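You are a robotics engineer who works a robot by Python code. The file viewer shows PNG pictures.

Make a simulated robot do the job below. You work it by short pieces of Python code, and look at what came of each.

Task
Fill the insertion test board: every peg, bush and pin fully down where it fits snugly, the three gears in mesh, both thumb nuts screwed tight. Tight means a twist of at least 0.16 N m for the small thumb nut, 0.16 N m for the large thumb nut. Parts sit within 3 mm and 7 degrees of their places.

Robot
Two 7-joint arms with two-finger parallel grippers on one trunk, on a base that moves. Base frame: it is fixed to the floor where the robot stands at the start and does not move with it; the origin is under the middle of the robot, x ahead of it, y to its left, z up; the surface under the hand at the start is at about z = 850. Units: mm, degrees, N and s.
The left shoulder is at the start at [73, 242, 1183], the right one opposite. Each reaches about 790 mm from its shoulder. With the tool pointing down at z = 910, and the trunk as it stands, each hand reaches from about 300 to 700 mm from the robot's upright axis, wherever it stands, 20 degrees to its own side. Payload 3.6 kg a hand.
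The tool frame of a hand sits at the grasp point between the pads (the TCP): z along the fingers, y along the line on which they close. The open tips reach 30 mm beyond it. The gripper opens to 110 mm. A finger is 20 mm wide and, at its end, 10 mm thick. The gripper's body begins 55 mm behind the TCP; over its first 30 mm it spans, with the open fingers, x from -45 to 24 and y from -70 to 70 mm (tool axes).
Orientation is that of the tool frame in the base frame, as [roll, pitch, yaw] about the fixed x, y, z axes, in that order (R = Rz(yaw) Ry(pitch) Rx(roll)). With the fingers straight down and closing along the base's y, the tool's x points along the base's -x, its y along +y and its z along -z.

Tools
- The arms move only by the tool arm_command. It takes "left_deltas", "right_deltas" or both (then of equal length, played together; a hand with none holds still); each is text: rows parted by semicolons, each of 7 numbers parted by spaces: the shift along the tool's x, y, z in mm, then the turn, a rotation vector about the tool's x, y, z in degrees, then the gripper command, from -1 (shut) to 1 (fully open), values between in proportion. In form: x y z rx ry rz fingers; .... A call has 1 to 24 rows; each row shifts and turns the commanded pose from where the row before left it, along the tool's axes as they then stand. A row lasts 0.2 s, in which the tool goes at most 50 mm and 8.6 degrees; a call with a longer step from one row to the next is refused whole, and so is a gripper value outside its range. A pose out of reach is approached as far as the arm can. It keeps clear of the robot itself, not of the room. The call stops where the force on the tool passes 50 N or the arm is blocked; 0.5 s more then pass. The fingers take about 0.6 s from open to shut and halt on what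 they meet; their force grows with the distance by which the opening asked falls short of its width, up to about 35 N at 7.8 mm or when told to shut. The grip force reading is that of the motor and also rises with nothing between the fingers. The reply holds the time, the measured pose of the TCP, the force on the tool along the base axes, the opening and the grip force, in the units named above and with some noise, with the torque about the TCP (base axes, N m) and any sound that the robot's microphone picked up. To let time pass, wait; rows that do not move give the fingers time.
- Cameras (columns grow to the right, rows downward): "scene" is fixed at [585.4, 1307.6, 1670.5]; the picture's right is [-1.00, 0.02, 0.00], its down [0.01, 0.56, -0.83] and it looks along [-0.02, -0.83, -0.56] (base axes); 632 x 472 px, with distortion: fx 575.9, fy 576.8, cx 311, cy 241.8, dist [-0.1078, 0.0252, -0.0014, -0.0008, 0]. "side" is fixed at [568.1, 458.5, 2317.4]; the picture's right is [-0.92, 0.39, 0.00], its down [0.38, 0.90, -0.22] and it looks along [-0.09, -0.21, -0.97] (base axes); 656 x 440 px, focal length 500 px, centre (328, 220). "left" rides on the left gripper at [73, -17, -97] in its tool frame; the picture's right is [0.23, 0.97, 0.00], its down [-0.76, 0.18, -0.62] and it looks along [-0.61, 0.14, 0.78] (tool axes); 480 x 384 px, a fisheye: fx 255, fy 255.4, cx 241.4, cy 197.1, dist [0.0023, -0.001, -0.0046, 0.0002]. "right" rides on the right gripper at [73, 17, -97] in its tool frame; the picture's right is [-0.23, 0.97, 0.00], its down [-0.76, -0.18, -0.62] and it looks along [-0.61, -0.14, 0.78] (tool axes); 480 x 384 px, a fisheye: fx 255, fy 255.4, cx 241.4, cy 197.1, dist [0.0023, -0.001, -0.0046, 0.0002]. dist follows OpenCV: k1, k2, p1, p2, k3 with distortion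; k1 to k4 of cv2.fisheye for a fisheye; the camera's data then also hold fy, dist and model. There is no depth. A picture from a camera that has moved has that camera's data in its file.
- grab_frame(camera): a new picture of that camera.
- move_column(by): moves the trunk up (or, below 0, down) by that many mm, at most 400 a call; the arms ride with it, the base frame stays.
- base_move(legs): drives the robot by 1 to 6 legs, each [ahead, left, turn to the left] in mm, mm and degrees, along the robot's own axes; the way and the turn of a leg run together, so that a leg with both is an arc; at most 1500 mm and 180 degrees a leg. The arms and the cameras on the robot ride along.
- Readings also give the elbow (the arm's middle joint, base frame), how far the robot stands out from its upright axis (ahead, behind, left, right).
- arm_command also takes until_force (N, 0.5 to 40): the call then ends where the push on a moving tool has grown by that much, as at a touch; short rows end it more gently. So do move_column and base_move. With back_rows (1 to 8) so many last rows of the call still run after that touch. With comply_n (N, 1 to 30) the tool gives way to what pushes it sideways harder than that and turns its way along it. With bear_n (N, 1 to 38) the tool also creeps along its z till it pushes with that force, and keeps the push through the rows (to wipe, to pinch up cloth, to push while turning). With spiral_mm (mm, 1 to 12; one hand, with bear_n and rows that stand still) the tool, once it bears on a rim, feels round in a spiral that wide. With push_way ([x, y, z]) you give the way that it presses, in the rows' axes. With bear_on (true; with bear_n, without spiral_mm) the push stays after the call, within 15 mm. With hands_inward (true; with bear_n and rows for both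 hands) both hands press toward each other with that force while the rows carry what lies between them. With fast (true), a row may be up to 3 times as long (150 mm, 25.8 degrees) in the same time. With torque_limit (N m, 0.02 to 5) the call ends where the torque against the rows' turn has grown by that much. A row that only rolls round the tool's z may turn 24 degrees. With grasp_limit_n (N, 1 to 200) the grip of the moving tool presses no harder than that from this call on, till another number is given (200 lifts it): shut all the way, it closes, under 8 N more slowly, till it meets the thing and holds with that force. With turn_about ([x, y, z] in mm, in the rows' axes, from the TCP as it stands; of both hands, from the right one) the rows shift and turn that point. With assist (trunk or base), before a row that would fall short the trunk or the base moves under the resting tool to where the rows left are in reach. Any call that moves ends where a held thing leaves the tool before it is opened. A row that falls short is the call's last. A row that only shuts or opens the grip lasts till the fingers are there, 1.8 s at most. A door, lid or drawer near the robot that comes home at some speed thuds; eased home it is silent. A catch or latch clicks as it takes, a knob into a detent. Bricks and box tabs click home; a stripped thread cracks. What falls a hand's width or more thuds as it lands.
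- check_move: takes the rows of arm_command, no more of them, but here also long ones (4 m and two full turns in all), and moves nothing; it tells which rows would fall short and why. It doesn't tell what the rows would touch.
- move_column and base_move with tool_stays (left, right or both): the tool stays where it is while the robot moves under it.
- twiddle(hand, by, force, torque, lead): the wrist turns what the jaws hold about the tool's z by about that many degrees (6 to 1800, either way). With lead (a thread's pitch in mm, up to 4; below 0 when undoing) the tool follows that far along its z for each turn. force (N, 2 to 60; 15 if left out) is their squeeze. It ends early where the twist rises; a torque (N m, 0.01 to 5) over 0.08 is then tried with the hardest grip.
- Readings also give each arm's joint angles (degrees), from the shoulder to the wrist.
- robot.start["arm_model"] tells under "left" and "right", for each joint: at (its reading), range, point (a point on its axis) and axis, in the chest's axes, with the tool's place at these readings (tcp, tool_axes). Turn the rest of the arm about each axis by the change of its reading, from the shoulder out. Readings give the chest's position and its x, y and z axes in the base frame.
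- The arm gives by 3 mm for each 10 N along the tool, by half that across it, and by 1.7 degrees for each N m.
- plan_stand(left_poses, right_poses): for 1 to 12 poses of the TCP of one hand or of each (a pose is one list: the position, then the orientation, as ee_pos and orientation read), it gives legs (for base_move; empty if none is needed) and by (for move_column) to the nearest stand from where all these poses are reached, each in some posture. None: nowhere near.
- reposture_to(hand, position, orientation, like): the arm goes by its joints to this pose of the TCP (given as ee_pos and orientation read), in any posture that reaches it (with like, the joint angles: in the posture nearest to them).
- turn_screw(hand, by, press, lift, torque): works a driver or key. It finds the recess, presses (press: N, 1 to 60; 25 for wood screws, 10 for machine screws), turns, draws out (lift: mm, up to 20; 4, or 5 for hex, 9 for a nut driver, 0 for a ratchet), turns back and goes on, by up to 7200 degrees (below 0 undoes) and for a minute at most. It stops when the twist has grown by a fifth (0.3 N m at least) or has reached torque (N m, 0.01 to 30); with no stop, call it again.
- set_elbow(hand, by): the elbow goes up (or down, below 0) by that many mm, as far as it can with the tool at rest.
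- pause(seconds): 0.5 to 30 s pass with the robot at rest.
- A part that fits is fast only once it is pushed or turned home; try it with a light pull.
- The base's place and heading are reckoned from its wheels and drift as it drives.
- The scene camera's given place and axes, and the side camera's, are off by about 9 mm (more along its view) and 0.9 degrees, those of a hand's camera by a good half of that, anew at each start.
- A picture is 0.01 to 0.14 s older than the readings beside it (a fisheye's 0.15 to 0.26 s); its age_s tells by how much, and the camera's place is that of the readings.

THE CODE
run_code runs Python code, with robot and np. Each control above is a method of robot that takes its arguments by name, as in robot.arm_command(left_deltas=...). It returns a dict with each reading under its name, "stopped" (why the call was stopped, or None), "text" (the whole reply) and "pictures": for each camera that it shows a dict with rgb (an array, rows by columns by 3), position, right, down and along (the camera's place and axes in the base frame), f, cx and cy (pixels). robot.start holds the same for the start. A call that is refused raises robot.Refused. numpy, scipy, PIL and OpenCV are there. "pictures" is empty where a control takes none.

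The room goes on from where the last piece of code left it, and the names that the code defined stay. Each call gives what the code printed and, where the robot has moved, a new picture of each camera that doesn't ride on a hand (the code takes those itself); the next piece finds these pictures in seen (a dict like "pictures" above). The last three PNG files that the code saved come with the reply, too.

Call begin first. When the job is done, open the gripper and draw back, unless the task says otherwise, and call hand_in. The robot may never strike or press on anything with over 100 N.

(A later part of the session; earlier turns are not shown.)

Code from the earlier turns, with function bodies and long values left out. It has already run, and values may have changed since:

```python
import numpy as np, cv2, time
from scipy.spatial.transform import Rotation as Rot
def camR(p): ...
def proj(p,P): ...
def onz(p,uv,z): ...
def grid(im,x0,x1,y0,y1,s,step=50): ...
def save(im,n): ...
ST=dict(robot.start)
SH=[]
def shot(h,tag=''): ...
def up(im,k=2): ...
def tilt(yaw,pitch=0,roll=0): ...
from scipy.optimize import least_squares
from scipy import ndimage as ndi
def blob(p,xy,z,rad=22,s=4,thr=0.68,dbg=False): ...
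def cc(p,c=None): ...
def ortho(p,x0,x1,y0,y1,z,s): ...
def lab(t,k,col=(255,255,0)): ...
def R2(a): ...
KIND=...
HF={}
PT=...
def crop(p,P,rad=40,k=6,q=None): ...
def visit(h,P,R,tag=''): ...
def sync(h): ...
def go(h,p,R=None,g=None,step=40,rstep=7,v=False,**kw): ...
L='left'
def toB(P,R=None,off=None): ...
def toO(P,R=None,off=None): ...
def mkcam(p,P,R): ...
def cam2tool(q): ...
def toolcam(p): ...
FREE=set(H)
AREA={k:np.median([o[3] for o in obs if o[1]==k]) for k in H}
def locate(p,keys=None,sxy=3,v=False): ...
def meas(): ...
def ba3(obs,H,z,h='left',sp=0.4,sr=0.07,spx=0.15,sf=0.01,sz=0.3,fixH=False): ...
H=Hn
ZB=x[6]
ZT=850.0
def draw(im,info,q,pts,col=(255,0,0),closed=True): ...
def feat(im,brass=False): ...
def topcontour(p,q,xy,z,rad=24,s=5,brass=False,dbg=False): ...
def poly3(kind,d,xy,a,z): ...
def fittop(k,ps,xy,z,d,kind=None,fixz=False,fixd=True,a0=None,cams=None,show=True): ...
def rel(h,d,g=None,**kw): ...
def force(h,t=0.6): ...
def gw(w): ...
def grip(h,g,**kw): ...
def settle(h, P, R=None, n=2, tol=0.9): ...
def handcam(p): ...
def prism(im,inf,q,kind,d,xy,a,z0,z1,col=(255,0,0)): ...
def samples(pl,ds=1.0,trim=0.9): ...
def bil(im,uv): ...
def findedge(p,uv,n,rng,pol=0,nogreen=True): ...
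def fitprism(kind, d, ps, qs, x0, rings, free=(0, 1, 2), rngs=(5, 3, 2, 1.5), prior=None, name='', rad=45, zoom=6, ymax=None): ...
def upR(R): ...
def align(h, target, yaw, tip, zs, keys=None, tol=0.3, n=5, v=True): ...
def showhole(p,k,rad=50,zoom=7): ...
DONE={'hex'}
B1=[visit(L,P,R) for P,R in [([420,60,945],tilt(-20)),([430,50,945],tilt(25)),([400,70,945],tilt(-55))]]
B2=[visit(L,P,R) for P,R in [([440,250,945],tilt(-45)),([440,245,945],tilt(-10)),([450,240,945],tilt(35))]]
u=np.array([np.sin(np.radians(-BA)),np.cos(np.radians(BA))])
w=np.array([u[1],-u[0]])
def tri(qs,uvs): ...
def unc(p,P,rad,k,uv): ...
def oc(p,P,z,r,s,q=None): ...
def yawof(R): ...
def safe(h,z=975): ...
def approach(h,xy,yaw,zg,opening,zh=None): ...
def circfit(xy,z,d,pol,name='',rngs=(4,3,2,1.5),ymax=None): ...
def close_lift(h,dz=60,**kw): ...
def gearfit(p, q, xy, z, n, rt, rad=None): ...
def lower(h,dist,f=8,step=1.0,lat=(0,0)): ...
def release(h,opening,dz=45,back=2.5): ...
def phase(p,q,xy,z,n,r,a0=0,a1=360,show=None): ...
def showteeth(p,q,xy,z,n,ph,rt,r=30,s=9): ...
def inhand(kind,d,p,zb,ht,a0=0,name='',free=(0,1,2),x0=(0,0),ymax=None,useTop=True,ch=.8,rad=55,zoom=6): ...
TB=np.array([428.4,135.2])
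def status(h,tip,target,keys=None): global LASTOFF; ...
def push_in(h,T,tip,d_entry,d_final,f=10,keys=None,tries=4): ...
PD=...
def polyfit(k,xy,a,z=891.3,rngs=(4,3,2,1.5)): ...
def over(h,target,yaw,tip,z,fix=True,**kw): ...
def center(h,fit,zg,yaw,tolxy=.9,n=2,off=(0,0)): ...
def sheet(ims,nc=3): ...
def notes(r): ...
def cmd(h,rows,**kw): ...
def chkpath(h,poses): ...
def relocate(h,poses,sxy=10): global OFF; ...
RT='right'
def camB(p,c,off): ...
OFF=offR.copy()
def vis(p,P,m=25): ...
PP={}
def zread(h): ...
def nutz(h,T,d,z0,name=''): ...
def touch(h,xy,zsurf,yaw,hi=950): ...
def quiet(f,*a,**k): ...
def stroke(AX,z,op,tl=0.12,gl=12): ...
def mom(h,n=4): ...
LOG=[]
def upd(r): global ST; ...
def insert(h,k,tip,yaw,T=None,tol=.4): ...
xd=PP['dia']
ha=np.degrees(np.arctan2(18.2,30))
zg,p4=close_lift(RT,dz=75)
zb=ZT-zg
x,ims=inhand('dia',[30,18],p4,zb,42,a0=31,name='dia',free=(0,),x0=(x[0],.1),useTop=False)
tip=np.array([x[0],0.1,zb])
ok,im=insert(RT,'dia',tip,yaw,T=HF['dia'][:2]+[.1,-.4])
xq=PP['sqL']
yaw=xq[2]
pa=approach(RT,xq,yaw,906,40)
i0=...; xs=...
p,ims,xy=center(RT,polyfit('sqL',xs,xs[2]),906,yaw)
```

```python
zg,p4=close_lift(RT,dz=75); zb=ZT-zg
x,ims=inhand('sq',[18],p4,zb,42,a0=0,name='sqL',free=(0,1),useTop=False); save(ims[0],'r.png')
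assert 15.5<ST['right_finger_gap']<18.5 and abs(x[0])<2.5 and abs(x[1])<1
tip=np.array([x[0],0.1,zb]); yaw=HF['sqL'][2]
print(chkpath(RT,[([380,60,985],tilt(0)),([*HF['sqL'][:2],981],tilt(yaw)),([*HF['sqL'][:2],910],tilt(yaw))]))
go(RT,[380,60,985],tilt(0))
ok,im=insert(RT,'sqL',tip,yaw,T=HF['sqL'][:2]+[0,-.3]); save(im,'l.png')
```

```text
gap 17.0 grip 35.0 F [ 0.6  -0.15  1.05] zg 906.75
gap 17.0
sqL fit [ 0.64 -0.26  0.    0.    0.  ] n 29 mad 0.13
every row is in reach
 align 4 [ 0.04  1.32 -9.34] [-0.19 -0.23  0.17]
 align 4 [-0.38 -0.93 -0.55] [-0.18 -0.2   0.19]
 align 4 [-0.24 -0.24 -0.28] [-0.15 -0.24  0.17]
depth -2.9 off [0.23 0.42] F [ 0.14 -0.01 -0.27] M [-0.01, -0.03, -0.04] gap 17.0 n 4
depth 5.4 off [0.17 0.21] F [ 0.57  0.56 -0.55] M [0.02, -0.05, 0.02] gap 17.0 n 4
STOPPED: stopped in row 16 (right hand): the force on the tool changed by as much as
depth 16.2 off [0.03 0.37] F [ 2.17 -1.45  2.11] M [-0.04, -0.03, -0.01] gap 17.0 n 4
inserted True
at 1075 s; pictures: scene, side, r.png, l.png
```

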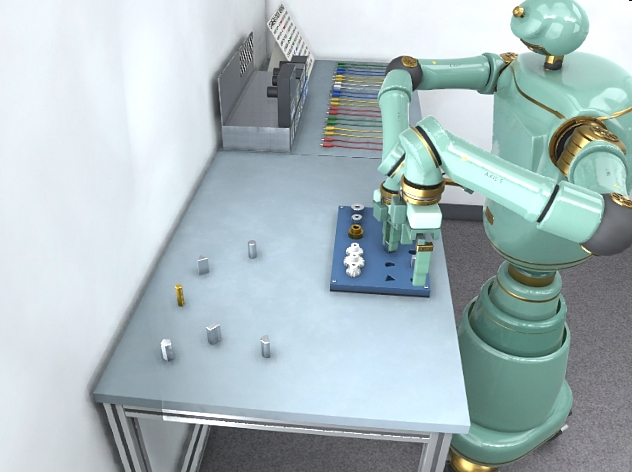

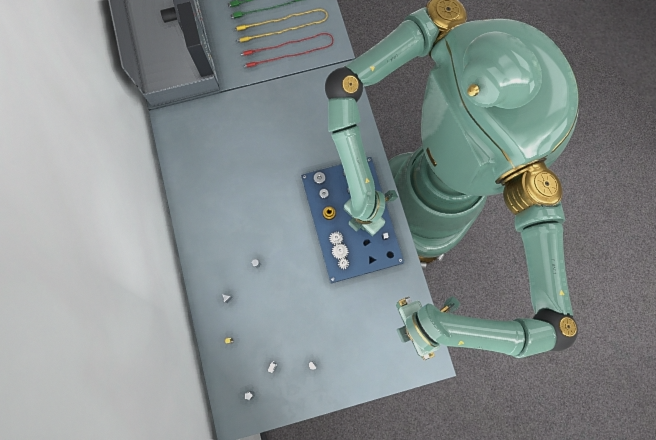

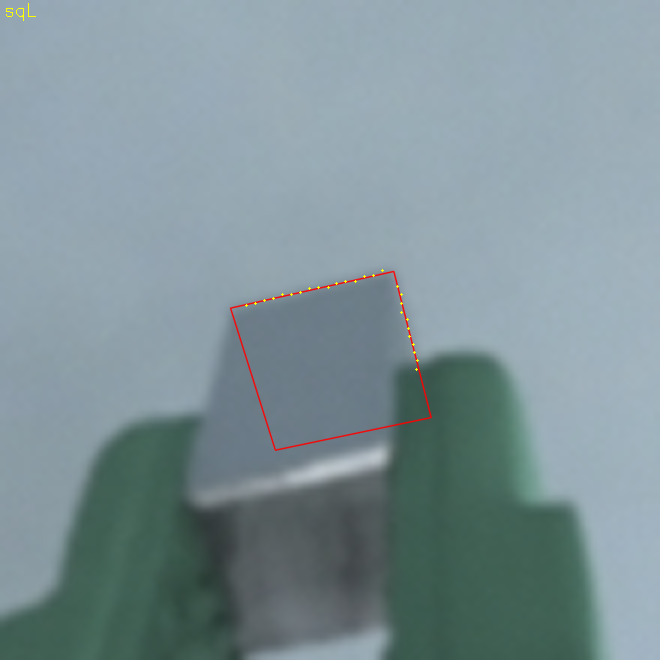

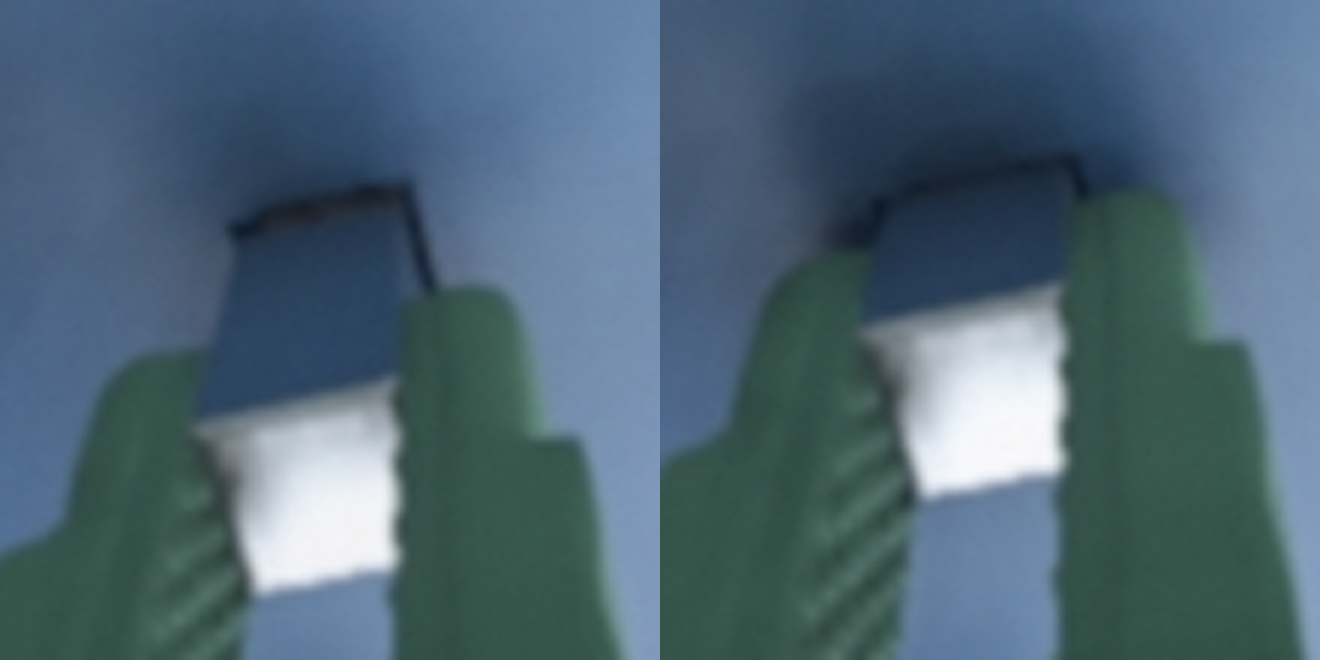

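```python
release(RT,28,dz=50,back=0); DONE.add('sqL'); safe(RT,1000); sync(RT)
go(RT,[330,0,1080],tilt(0),g=1); go(RT,[290,-170,1130],tilt(-10)); print(ST['right_joint angles'],ST['stands out'])
def screw(q,P,rad=8,s=6):
    uv=proj(q,P)[0]
    if not(10<uv[0]<470 and 10<uv[1]<200) or np.hypot(uv[0]-241,uv[1]-197)>255: return None
    im=ortho(q,P[0]-rad,P[0]+rad,P[1]-rad,P[1]+rad,P[2],s).astype(np.float32); Rr=im[...,0]; n=Rr.shape[0]
    yy,xx=np.mgrid[:n,:n]
    g=(im[...,1]>im[...,2]+7)&(im[...,1]>im[...,0]+7)
    if g.mean()>.02: return None
    dog=cv2.GaussianBlur(Rr,(0,0),2.2*s)-cv2.GaussianBlur(Rr,(0,0),.9*s); dog[np.hypot(yy-n/2,xx-n/2)>3.5*s]=0
    r0,c0=np.unravel_index(dog.argmax(),dog.shape)
    if dog.max()<8: return None
    rr=np.hypot(yy-r0,xx-c0)/s; ring=np.median(Rr[(rr>2.4)&(rr<3.4)]); lo=Rr[rr<.7].mean()
    if ring-lo<35: return None
    wv=np.clip((ring+lo)/2+.15*(ring-lo)-Rr,0,None)*(rr<2.6); r,c=ndi.center_of_mass(wv)
    return np.array([P[0]+rad-(r+.5)/s,P[1]+rad-(c+.5)/s,P[2]])
good=[]
for p in SH[:9]+B1+B2:
    o=OFF.copy(); OFF=np.zeros(3); tp,tR,q,n=locate(p,keys=[k for k in H if k!='hex' or p['i']<9]); OFF=o
    if n>=3: good.append(q)
SC={}
for k,(a,b) in {'c_nl':(-158,185),'c_nr':(-158,-125),'c_fl':(48,185),'c_fr':(48,-125)}.items():
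    best=None
    for da in (-4,0,4):
        for db in (-4,0,4):
            P=np.r_[H['big']+w*(a+da)+u*(b+db),ZB+2]; o=[(q,screw(q,P)) for q in good]; o=[(q,t) for q,t in o if t is not None]
            if best is None or len(o)>len(best): best=o
    o=best
    if len(o)<2: print(k,len(o)); continue
    for it in range(2):
        P=tri([q for q,t in o],[proj(q,t)[0] for q,t in o]); o=[(q,screw(q,P)) for q in good]; o=[(q,t) for q,t in o if t is not None]
    SC[k]=P; print(k,len(o),P.round(2),((P[:2]-H['big'])@np.c_[w,u]).round(2),np.std([t for q,t in o],0).round(2))
```

```text
[146.3, 63.5, -117.1, 127.4, -100.1, 111.1, -147.0] [500.0, 304.0, 594.0, 580.0]
c_nl 6 [293.46 343.61 875.99] [-161.    188.44] [0.08 0.2  0.  ]
c_nr 3 [251.75  28.91 876.22] [-161.17 -129.01] [0.24 0.2  0.  ]
c_fl 4 [493.45 316.98 876.02] [ 40.76 188.21] [0.28 0.14 0.  ]
c_fr 6 [451.61   2.07 875.97] [  40.48 -129.47] [0.1  0.35 0.  ]
at 1083 s; pictures: scene, side
```

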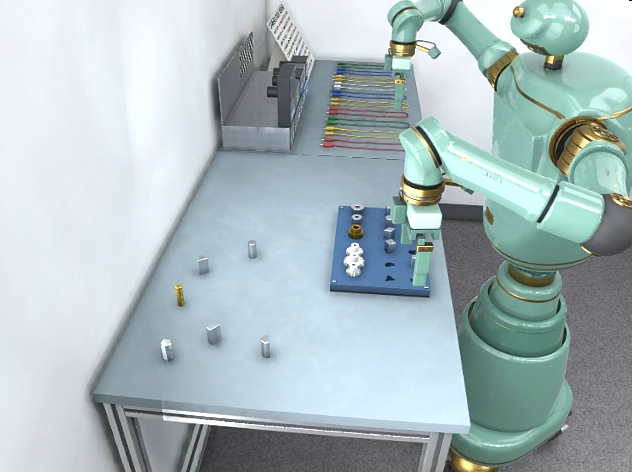

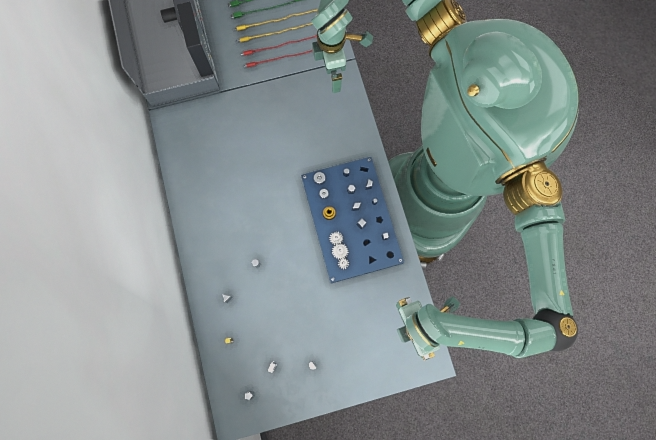

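```python
def locate(p,keys=None,sxy=3,v=False):
    q=cc(p); P0,R0=toB(q['position'],camR(q)); keys=FREE if keys is None else keys
    def mk(x): return mkcam(p,P0+x[:3],Rot.from_rotvec(x[3:],degrees=True).as_matrix()@R0)
    x=np.zeros(6); ob=[]
    for it in range(2):
        q=mk(x); ob=[]
        for k in keys:
            b=blob(q,H[k],ZB,rad=30 if k=='big' else 23)
            if b is not None and 0.85<b[1]/AREA[k]<1.15: ob.append((k,proj(q,b[0])[0],np.r_[H[k],ZB],.15))
        for k,P in SC.items():
            t=screw(q,P)
            if t is not None: ob.append((k,proj(q,t)[0],P,.25))
        if not ob: print('no landmarks seen'); break
        W=np.array([o[2] for o in ob]); U=np.array([o[1] for o in ob]); Sg=np.array([o[3] for o in ob])[:,None]
        f=lambda x: np.r_[((proj(mk(x),W)-U)/Sg).ravel(),x/np.array([sxy,sxy,.6,.12,.12,.1+sxy/30])]
        s=least_squares(f,x,loss='soft_l1',f_scale=1.5); x=s.x
    q=mk(x); p['q_b']=q; tp,tR=cam2tool(q)
    if v and ob: print('locate',[o[0] for o in ob],'corr',x.round(2),'res',(s.fun[:-6].std()*.15).round(2))
    return tp,tR,q,len(ob)
def drive(*way):
    for X,Y,Hd in way:
        x,y,hd=ST['robot x, y, heading']; d=R2(-hd)@np.array([X-x,Y-y]); legs=[]
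        if np.hypot(*d)>8: legs.append([float(d[0]),float(d[1]),0.])
        if abs(Hd-hd)>1.5: legs.append([0.,0.,float(Hd-hd)])
        if not legs: continue
        r=upd(robot.base_move(legs=legs)); print('base',r['robot x, y, heading'],r['stopped'],notes(r))
        if r['stopped']: break
    sync(L); sync(RT); return not r['stopped']
sync(L); go(L,[380,420,1060],tilt(0))
drive((-68,300,-60),(20,300,-60))
print(ST['stands out'],ST['left_ee_pos'],ST['left_elbow'],ST['right_ee_pos'])
```

```text
base [-72.3, 301.1, -58.7] None []
base [21.6, 298.9, -58.6] None []
[503.0, 322.0, 574.0, 580.0] [527.2, 78.4, 1058.5] [578.3, 361.1, 1213.0] [-24.6, -151.4, 1128.9]
at 1091 s; pictures: scene, side
```

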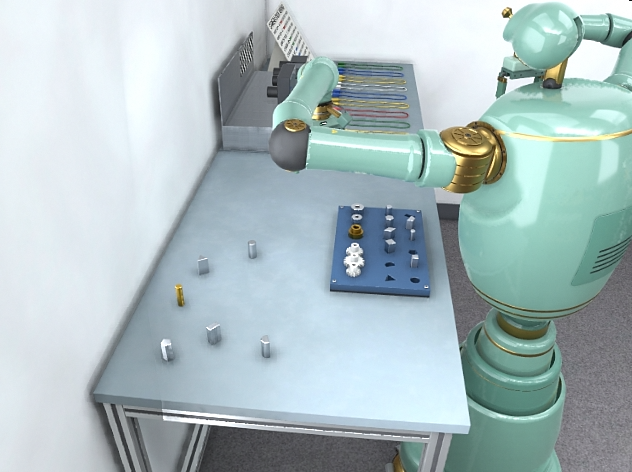

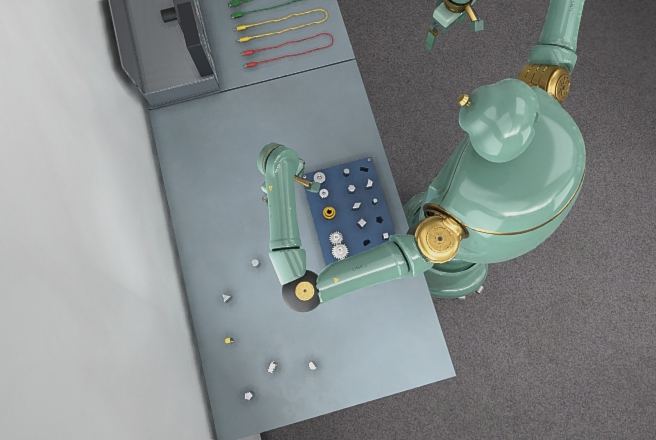

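```python
drive((52,300,-58.6))
go(L,[640,200,1000],tilt(-40)); sync(L)
B5=[]
for P,R in [([690,200,965],tilt(-35)),([775,255,965],tilt(-10)),([790,350,975],tilt(-20)),([795,385,975],tilt(15)),([790,500,965],tilt(-10)),([740,490,965],tilt(25)),([660,520,965],tilt(0))]:
    p=visit(L,P,R)
    if p: B5.append(p); print(p['i'],ST['left_joint angles'])
save(sheet([p['rgb'][:260] for p in B5]),'l.png')
ims=[]
for k in ('rndL','tri','pin','pent','rect','half'):
    z=900 if k=='pin' else 885
    ps=[p for p in B5 if vis(p,[*PT[k],z])][:3]; print(k,[p['i'] for p in ps]); ims+=[lab(crop(p,[*PT[k],z],32,4)[0],k) for p in ps]
save(sheet(ims,5),'r.png')
```

```text
base [51.7, 296.6, -58.2] None []
349 [95.1, 84.1, -92.1, 101.6, 120.3, -102.7, 73.1]
350 [93.3, 85.1, -90.3, 82.9, 121.7, -102.2, 78.1]
351 [92.2, 96.0, -88.5, 81.9, 123.2, -103.1, 56.5]
352 [88.5, 99.5, -85.4, 80.3, 124.3, -102.8, 86.4]
353 [92.8, 110.0, -93.0, 75.3, 124.2, -99.0, 44.0]
354 [83.7, 118.2, -88.8, 91.7, 124.5, -93.2, 84.5]
355 [91.0, 133.2, -94.0, 109.2, 120.3, -95.1, 63.0]
rndL [349, 351]
tri [350, 352]
pin [351, 352]
pent [351, 353]
rect [351, 352, 353]
half [352, 354, 355]
at 1108 s; pictures: scene, side, l.png, r.png
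```

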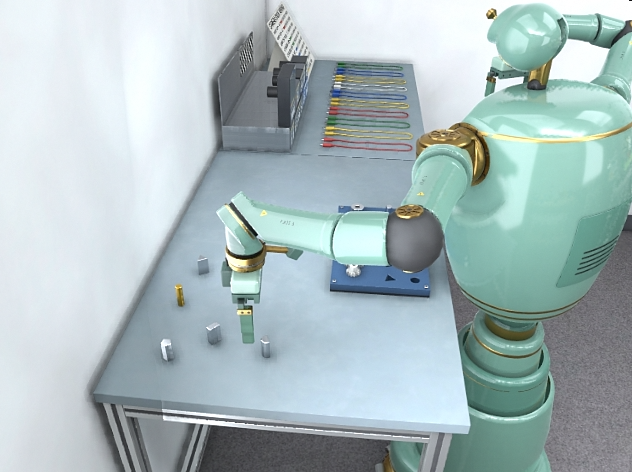

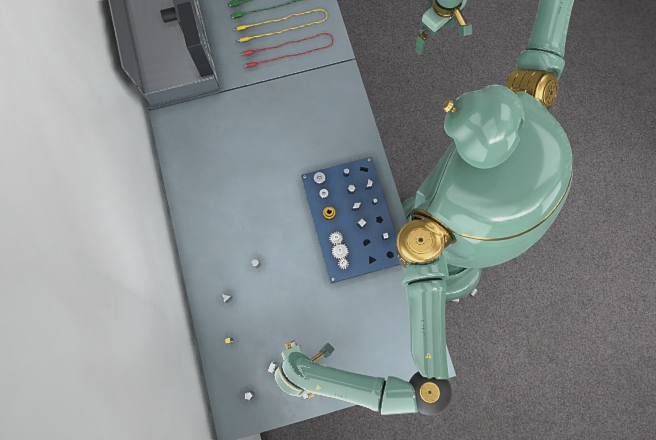

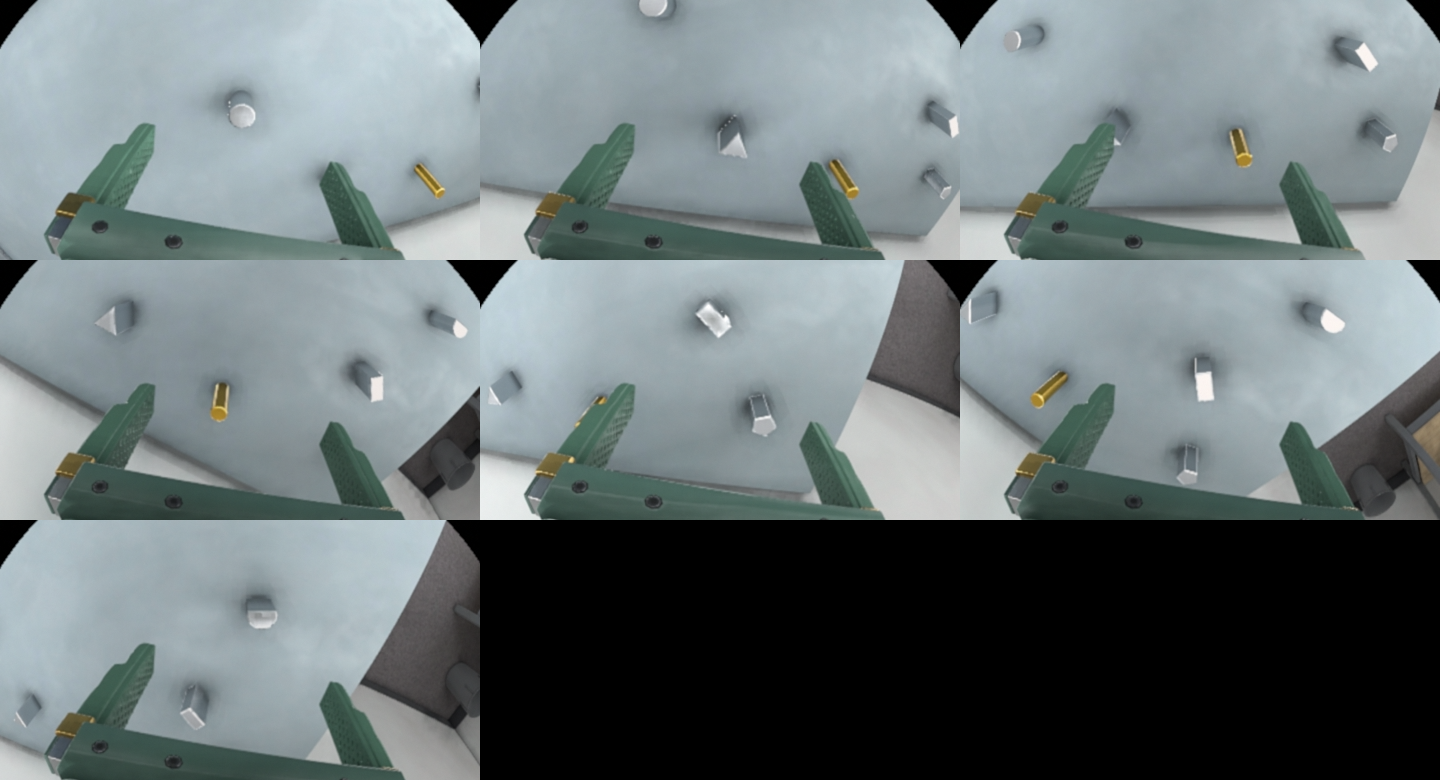

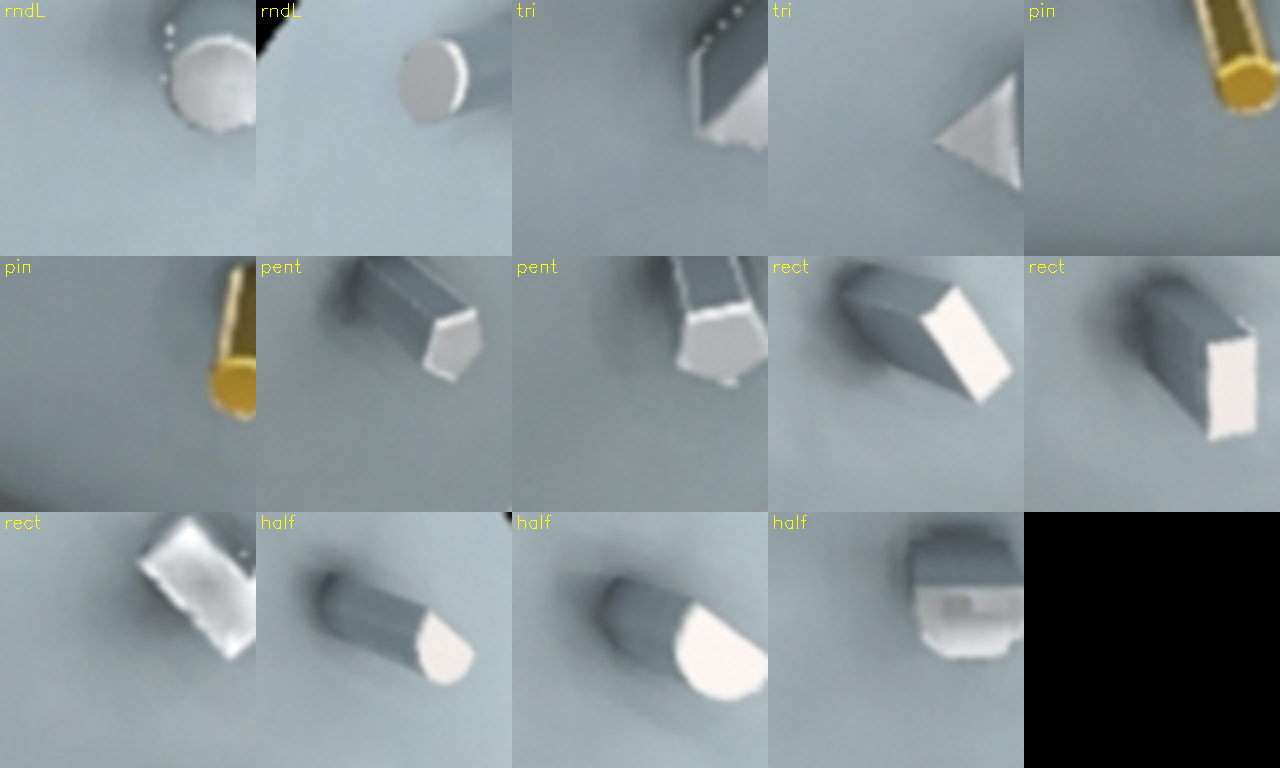

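```python
def cornerfit(k,i,uvs,rad=32,kk=4,zc=885,z=891.5):
    p=SH[i]; return onz(cc(p),[unc(p,[*PT[k],zc],rad,kk,uv) for uv in uvs],z)[:,:2]
ims=[]
def fin(k,ids,xy,a,d=None):
    ps=[SH[i] for i in ids]
    x,i1=fitprism(KIND[k],d or PD[k],ps,[cc(p) for p in ps],[*xy,a,0,-.3],[(891.3,'all',0)],free=(0,1,2,4),name=k,rad=32,zoom=5,prior=[10,10,10,1,.3],rngs=(3,2,1.5)); PP[k]=x; ims.extend(i1)
ang=lambda d: np.degrees(np.arctan2(d[1],d[0]))
c=cornerfit('rndL',349,[(220,83)]); fin('rndL',[349,351],c[0],0)
c=cornerfit('tri',352,[(165,142),(245,72),(254,192)]); fin('tri',[350,352],c.mean(0),ang(c.mean(0)-c[0]))
c=cornerfit('pent',351,[(181,64),(220,53),(227,92),(199,125),(168,110)]); fin('pent',[351,353],c.mean(0),ang(c.mean(0)-c[0]))
c=cornerfit('rect',352,[(184,87),(232,80),(232,174),(185,184)]); fin('rect',[351,352,353,354],c.mean(0),ang(c[3]+c[2]-c[0]-c[1]))
c=cornerfit('half',352,[(172,96),(218,142),(172,163)]); mid=(c[0]+c[1])/2; e_=c[1]-c[0]; n_=np.array([e_[1],-e_[0]])/np.linalg.norm(e_); n_*=np.sign(n_@(mid-c[2])); fin('half',[352,354,355],mid-4.2*n_,ang(n_))
ps=[SH[351],SH[352],SH[354]]
P=tri([cc(p) for p in ps[:2]],[unc(p,[*PT['pin'],900],32,4,uv) for p,uv in zip(ps,[(223,86),(240,130)])]); print(P)
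x,i1=fitprism('rnd',[14],ps,[cc(p) for p in ps],[*P[:2],0,0,0],[(P[2],'all',0)],free=(0,1,3,4),name='pin',rad=32,zoom=5,rngs=(3,2,1.5)); PP['pin']=np.r_[x[:2],P[2]+x[3],14+2*x[4]]; print(PP['pin']); ims+=i1
save(sheet(ims,5),'l.png')
d=np.array([680.1,189.5])-PP['rndL'][:2]; print('shift',d)
```

```text
rndL fit [682.54 203.93   0.     0.    -0.29] n 99 mad 0.26
tri fit [792.52 267.31 113.28   0.    -0.62] n 146 mad 0.22
pent fit [822.54 537.92  51.34   0.     0.15] n 124 mad 0.13
rect fit [739.09 491.71  43.9    0.     0.21] n 255 mad 0.35
half fit [ 633.19  528.63 -165.8     0.     -0.4 ] n 148 mad 0.38
[822.68189978 379.50050752 905.12102113]
pin fit [824.46 380.06   0.    -3.98  -0.49] n 146 mad 0.36
[824.46159842 380.05871784 901.13654069  13.02697256]
shift [ -2.44453418 -14.43387457]
at 1108 s; pictures: l.png
```

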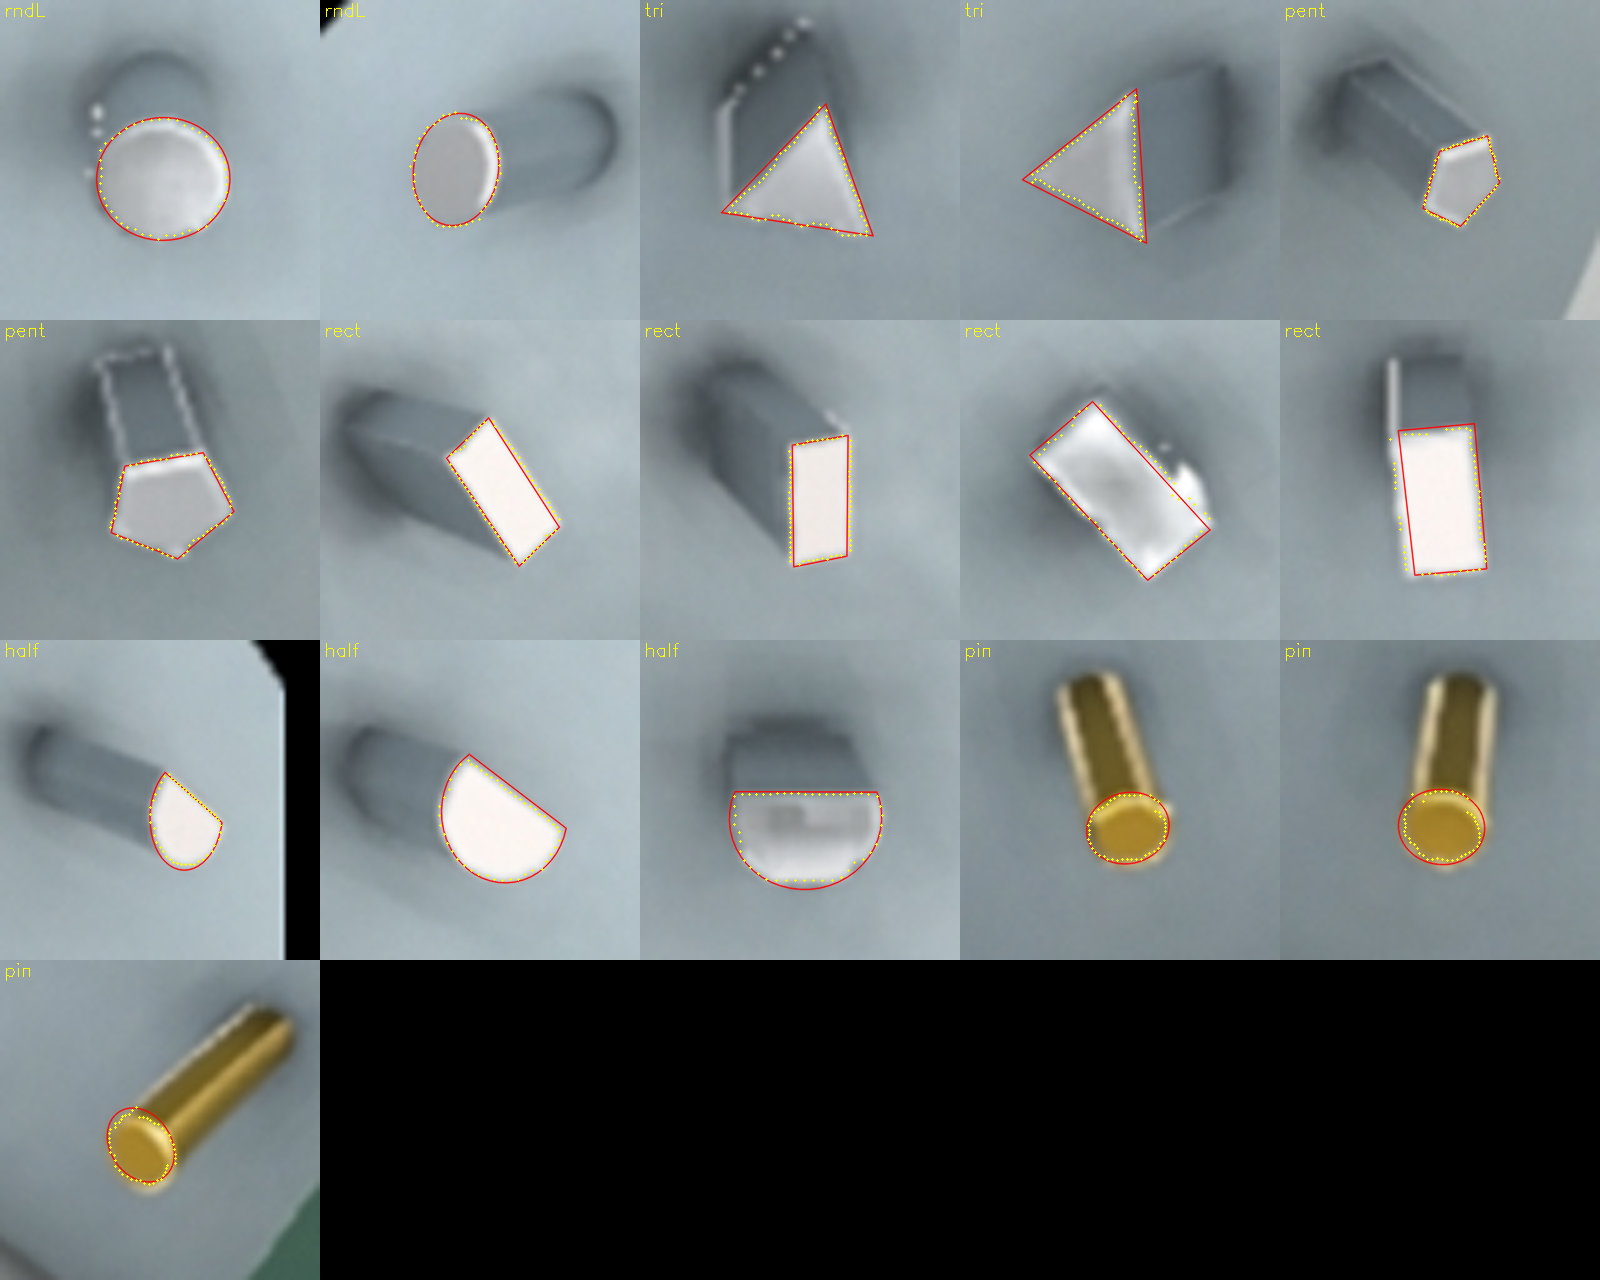

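```python
OFF=np.array([-2.6,-7,-1.3])
go(L,[620,250,1010],tilt(-40)); go(L,[500,150,1010],tilt(-100)); sync(L)
print(chkpath(L,[([430,130,1000],tilt(-150))]))
relocate(L,[([430,130,1000],tilt(-150)),([430,120,985],tilt(-175))])
relocate(L,[(None,None),([425,135,975],tilt(-140))])
save(up(SH[-1]['rgb']),'l.png')
for k,xy,yaw,z in [('pin',TB,-150,925),('rect',HF['rect'][:2],-37.5,912),('rect',HF['rect'][:2],-127.5,912)]:
    P=toO([*xy,z]); print(k,yaw,chkpath(L,[([P[0],P[1],990],tilt(yaw)),(P,tilt(yaw))])[:200])
for k,z in(('pin',925),('pent',905)):
    print(k,chkpath(L,[([600,250,990],tilt(-60)),([*PP[k][:2],990],tilt(-10)),([*PP[k][:2],z],tilt(-10))])[:200])
```

```text
every row is in reach
locate ['half', 'rndL', 'tri', 'c_nl'] corr [ 0.94 -2.28  0.05  0.   -0.   -0.19] res 0.04
locate ['half', 'rndL', 'tri', 'c_nl', 'c_fr'] corr [ 1.07 -1.89 -0.15  0.04  0.02 -0.04] res 0.04
OFF [-1.6  -8.78 -1.41] dz [ 0.05 -0.13]
locate ['half', 'rndL', 'tri', 'c_fr'] corr [ 0.01  0.35 -0.14  0.03  0.01  0.12] res 0.04
locate ['half', 'rndL', 'pent'] corr [ 0.17 -0.32 -0.03 -0.03 -0.03  0.01] res 0.05
OFF [-1.52 -8.93 -1.35] dz [-0.13 -0.03]
pin -150 every row is in reach
rect -37.5 every row is in reach
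rect -127.5 every row is in reach
pin every row is in reach
pent every row is in reach
at 1119 s; pictures: scene, side, l.png
```

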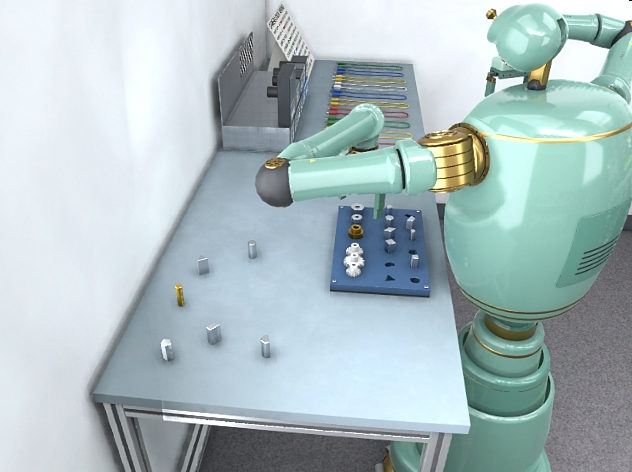

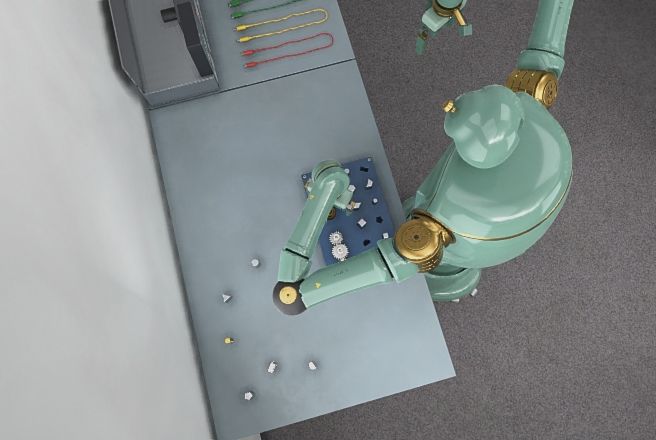

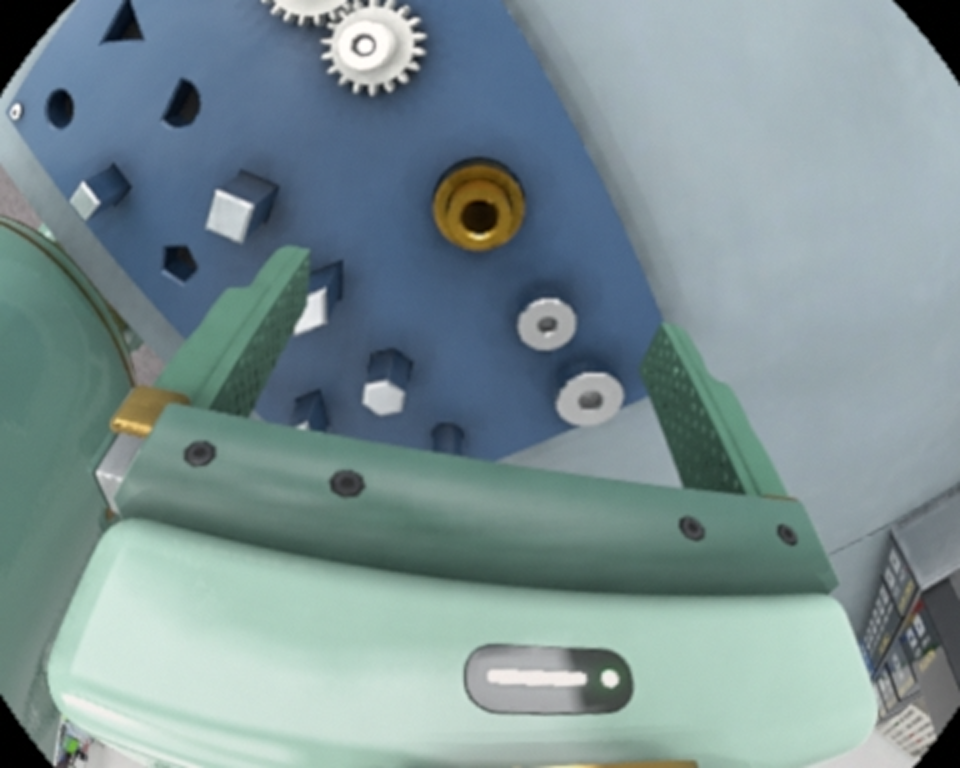

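```python
ps=SH[-3:]
x,i0=fitprism('rnd',[24],ps,[p['q_b'] for p in ps],[*TB,0,0,0],[(897.5,'all',0)],free=(0,1,4),name='bushS',rad=30,zoom=6,rngs=(2,1.5)); TBS=x[:2].copy()
go(L,[520,170,1000],tilt(-90)); go(L,[740,330,1000],tilt(-10),g=gw(36)); sync(L)
xp=PP['pin']; pa=approach(L,xp,-8,925,36,zh=965)
ps=[SH[351],SH[352],SH[354],pa]
x,i1=fitprism('rnd',[14],ps,[cc(p) for p in ps],[*xp[:2],0,0,0],[(903,'all',0),(850.8,'near',0)],free=(0,1,4),name='pin',rad=40,zoom=5,rngs=(3,2,1.5))
x,i2=fitprism('rnd',[14],ps,[cc(p) for p in ps],[*x[:2],0,0,0],[(850.8,'near',0)],free=(0,1),name='base',rad=40,zoom=5,rngs=(3,2,1.5)); xb=x[:2].copy()
x,i3=fitprism('rnd',[14],ps,[cc(p) for p in ps],[*xb,0,0,0],[(904,'all',0)],free=(3,4),name='top',rad=40,zoom=5,rngs=(4,3,2,1.5)); print('top',904+x[3])
save(sheet(i0[-1:]+i2[-2:]+i3[-3:],3),'l.png')
```

```text
bushS fit [428.   135.07   0.     0.     0.73] n 126 mad 0.4
pin fit [824.5  380.2    0.     0.    -0.98] n 272 mad 0.52
base fit [825.67 380.39   0.     0.     0.  ] n 82 mad 0.34
top fit [825.67 380.39   0.    -4.5   -0.44] n 191 mad 0.39
top 899.4989813034709
at 1128 s; pictures: scene, side, l.png
```

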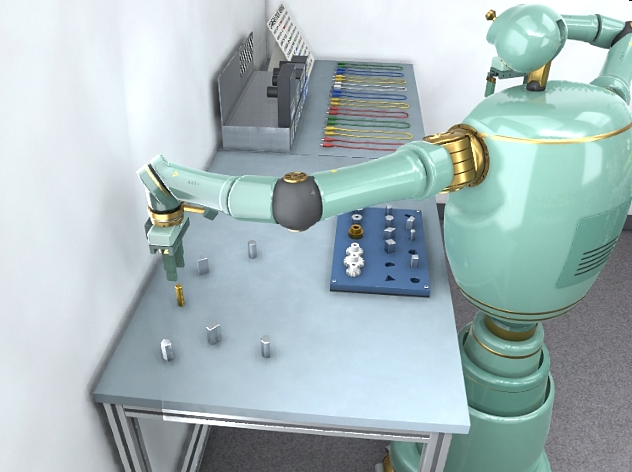

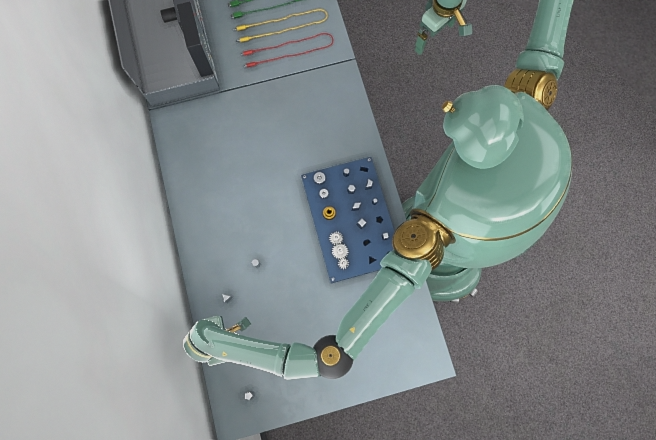

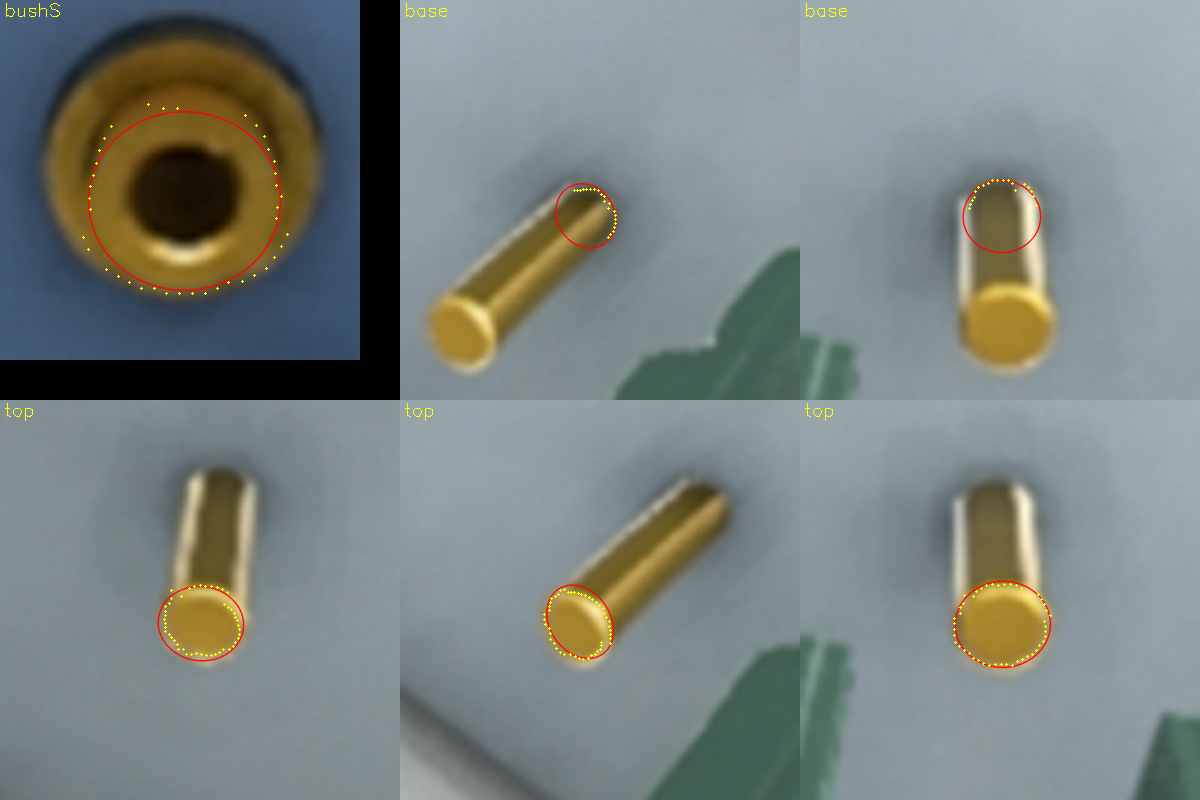

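```python
p,ims,xy=center(L,circfit(np.array([825,380.3]),900.5,13.6,0,'pin'),918.5,-8)
zg,p4=close_lift(L,dz=70); zb=ZT-zg
x,i2=inhand('rnd',[14],p4,zb,51,name='pin',free=(0,1),useTop=False)
save(sheet(ims+i2,2),'r.png')
```

```text
pin fit [825.28 380.03   0.     0.    -0.13] n 49 mad 0.2
 centre [ -0.24   1.55 -46.32]
go err (array([-3.68,  3.81,  1.68]), array([-0.09,  0.11, -0.2 ]))
pin fit [826.05 380.59   0.     0.     0.05] n 51 mad 0.2
 centre [-1.59  1.63  1.37]
pin fit [824.42 379.73   0.     0.    -0.11] n 51 mad 0.24
 centre [-0.41 -0.23  0.49]
gap 12.6 grip 35.3 F [-0.28  0.48  0.19] zg 918.08
gap 0.0
pin fit [0. 0. 0. 0. 0.] n 2 mad 0.0
at 1137 s; pictures: scene, side, r.png
```

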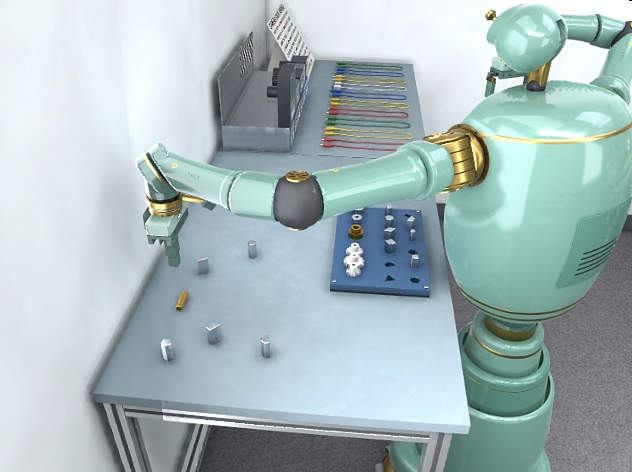

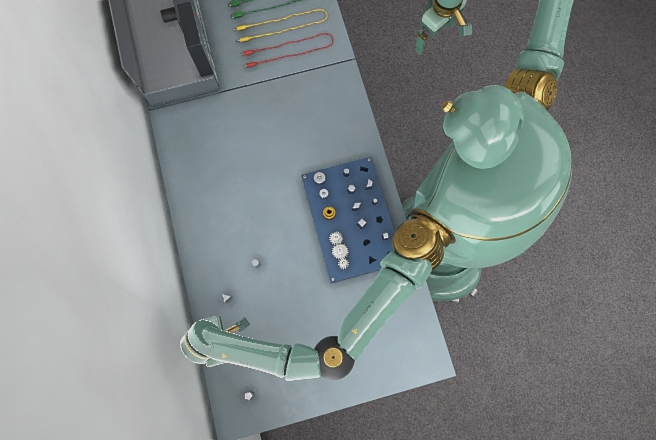

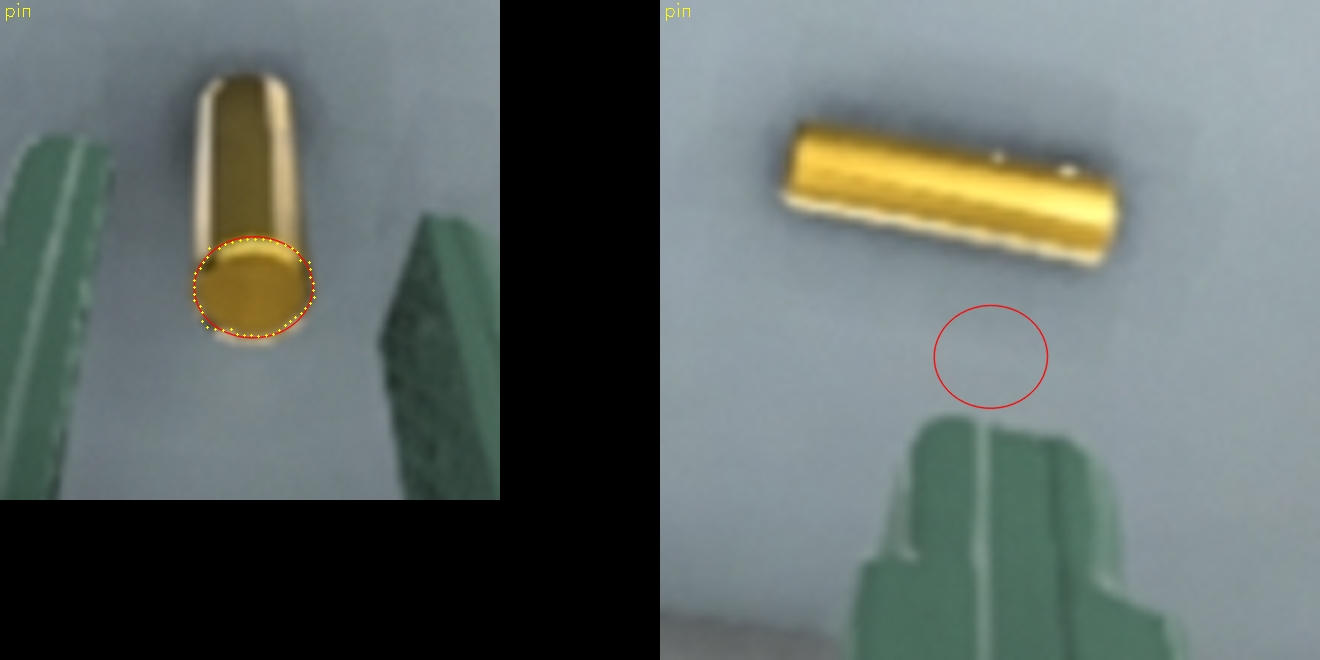

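```python
print(LOG,[k for k in ST if not k.startswith(('left','right','stopped in'))])
pb,p3=SH[-3],SH[-2]; print([(p['i'],p['gap'],p['tp']) for p in SH[-4:]])
pn=shot(L); upd(robot.pause(seconds=2)); pn2=shot(L)
ims=[crop(p,[0,0,-35],55,5,handcam(p))[0] for p in (pb,p3)]
ims+=[np.ascontiguousarray(grid(ortho(cc(p),780,880,330,430,857,5.5),780,880,330,430,5.5,10)) for p in (p4,pn2)]
save(sheet(ims,2),'l.png')
```

```text
[] ['stopped', 'text', 'clock', 'trunk travel left (down, up)', 'robot x, y, heading', 'stands out', 'chest position', 'chest axes', 'arm_model', 'fingers rolled', 'strokes']
[(364, 36.4, array([824.4, 380.3, 918.6])), (365, 36.4, array([824.1, 380.5, 918.4])), (366, 12.6, array([824.4, 380.3, 918.9])), (367, 0.0, array([825.5, 380.5, 988.5]))]
at 1140 s; pictures: scene, side, l.png
```

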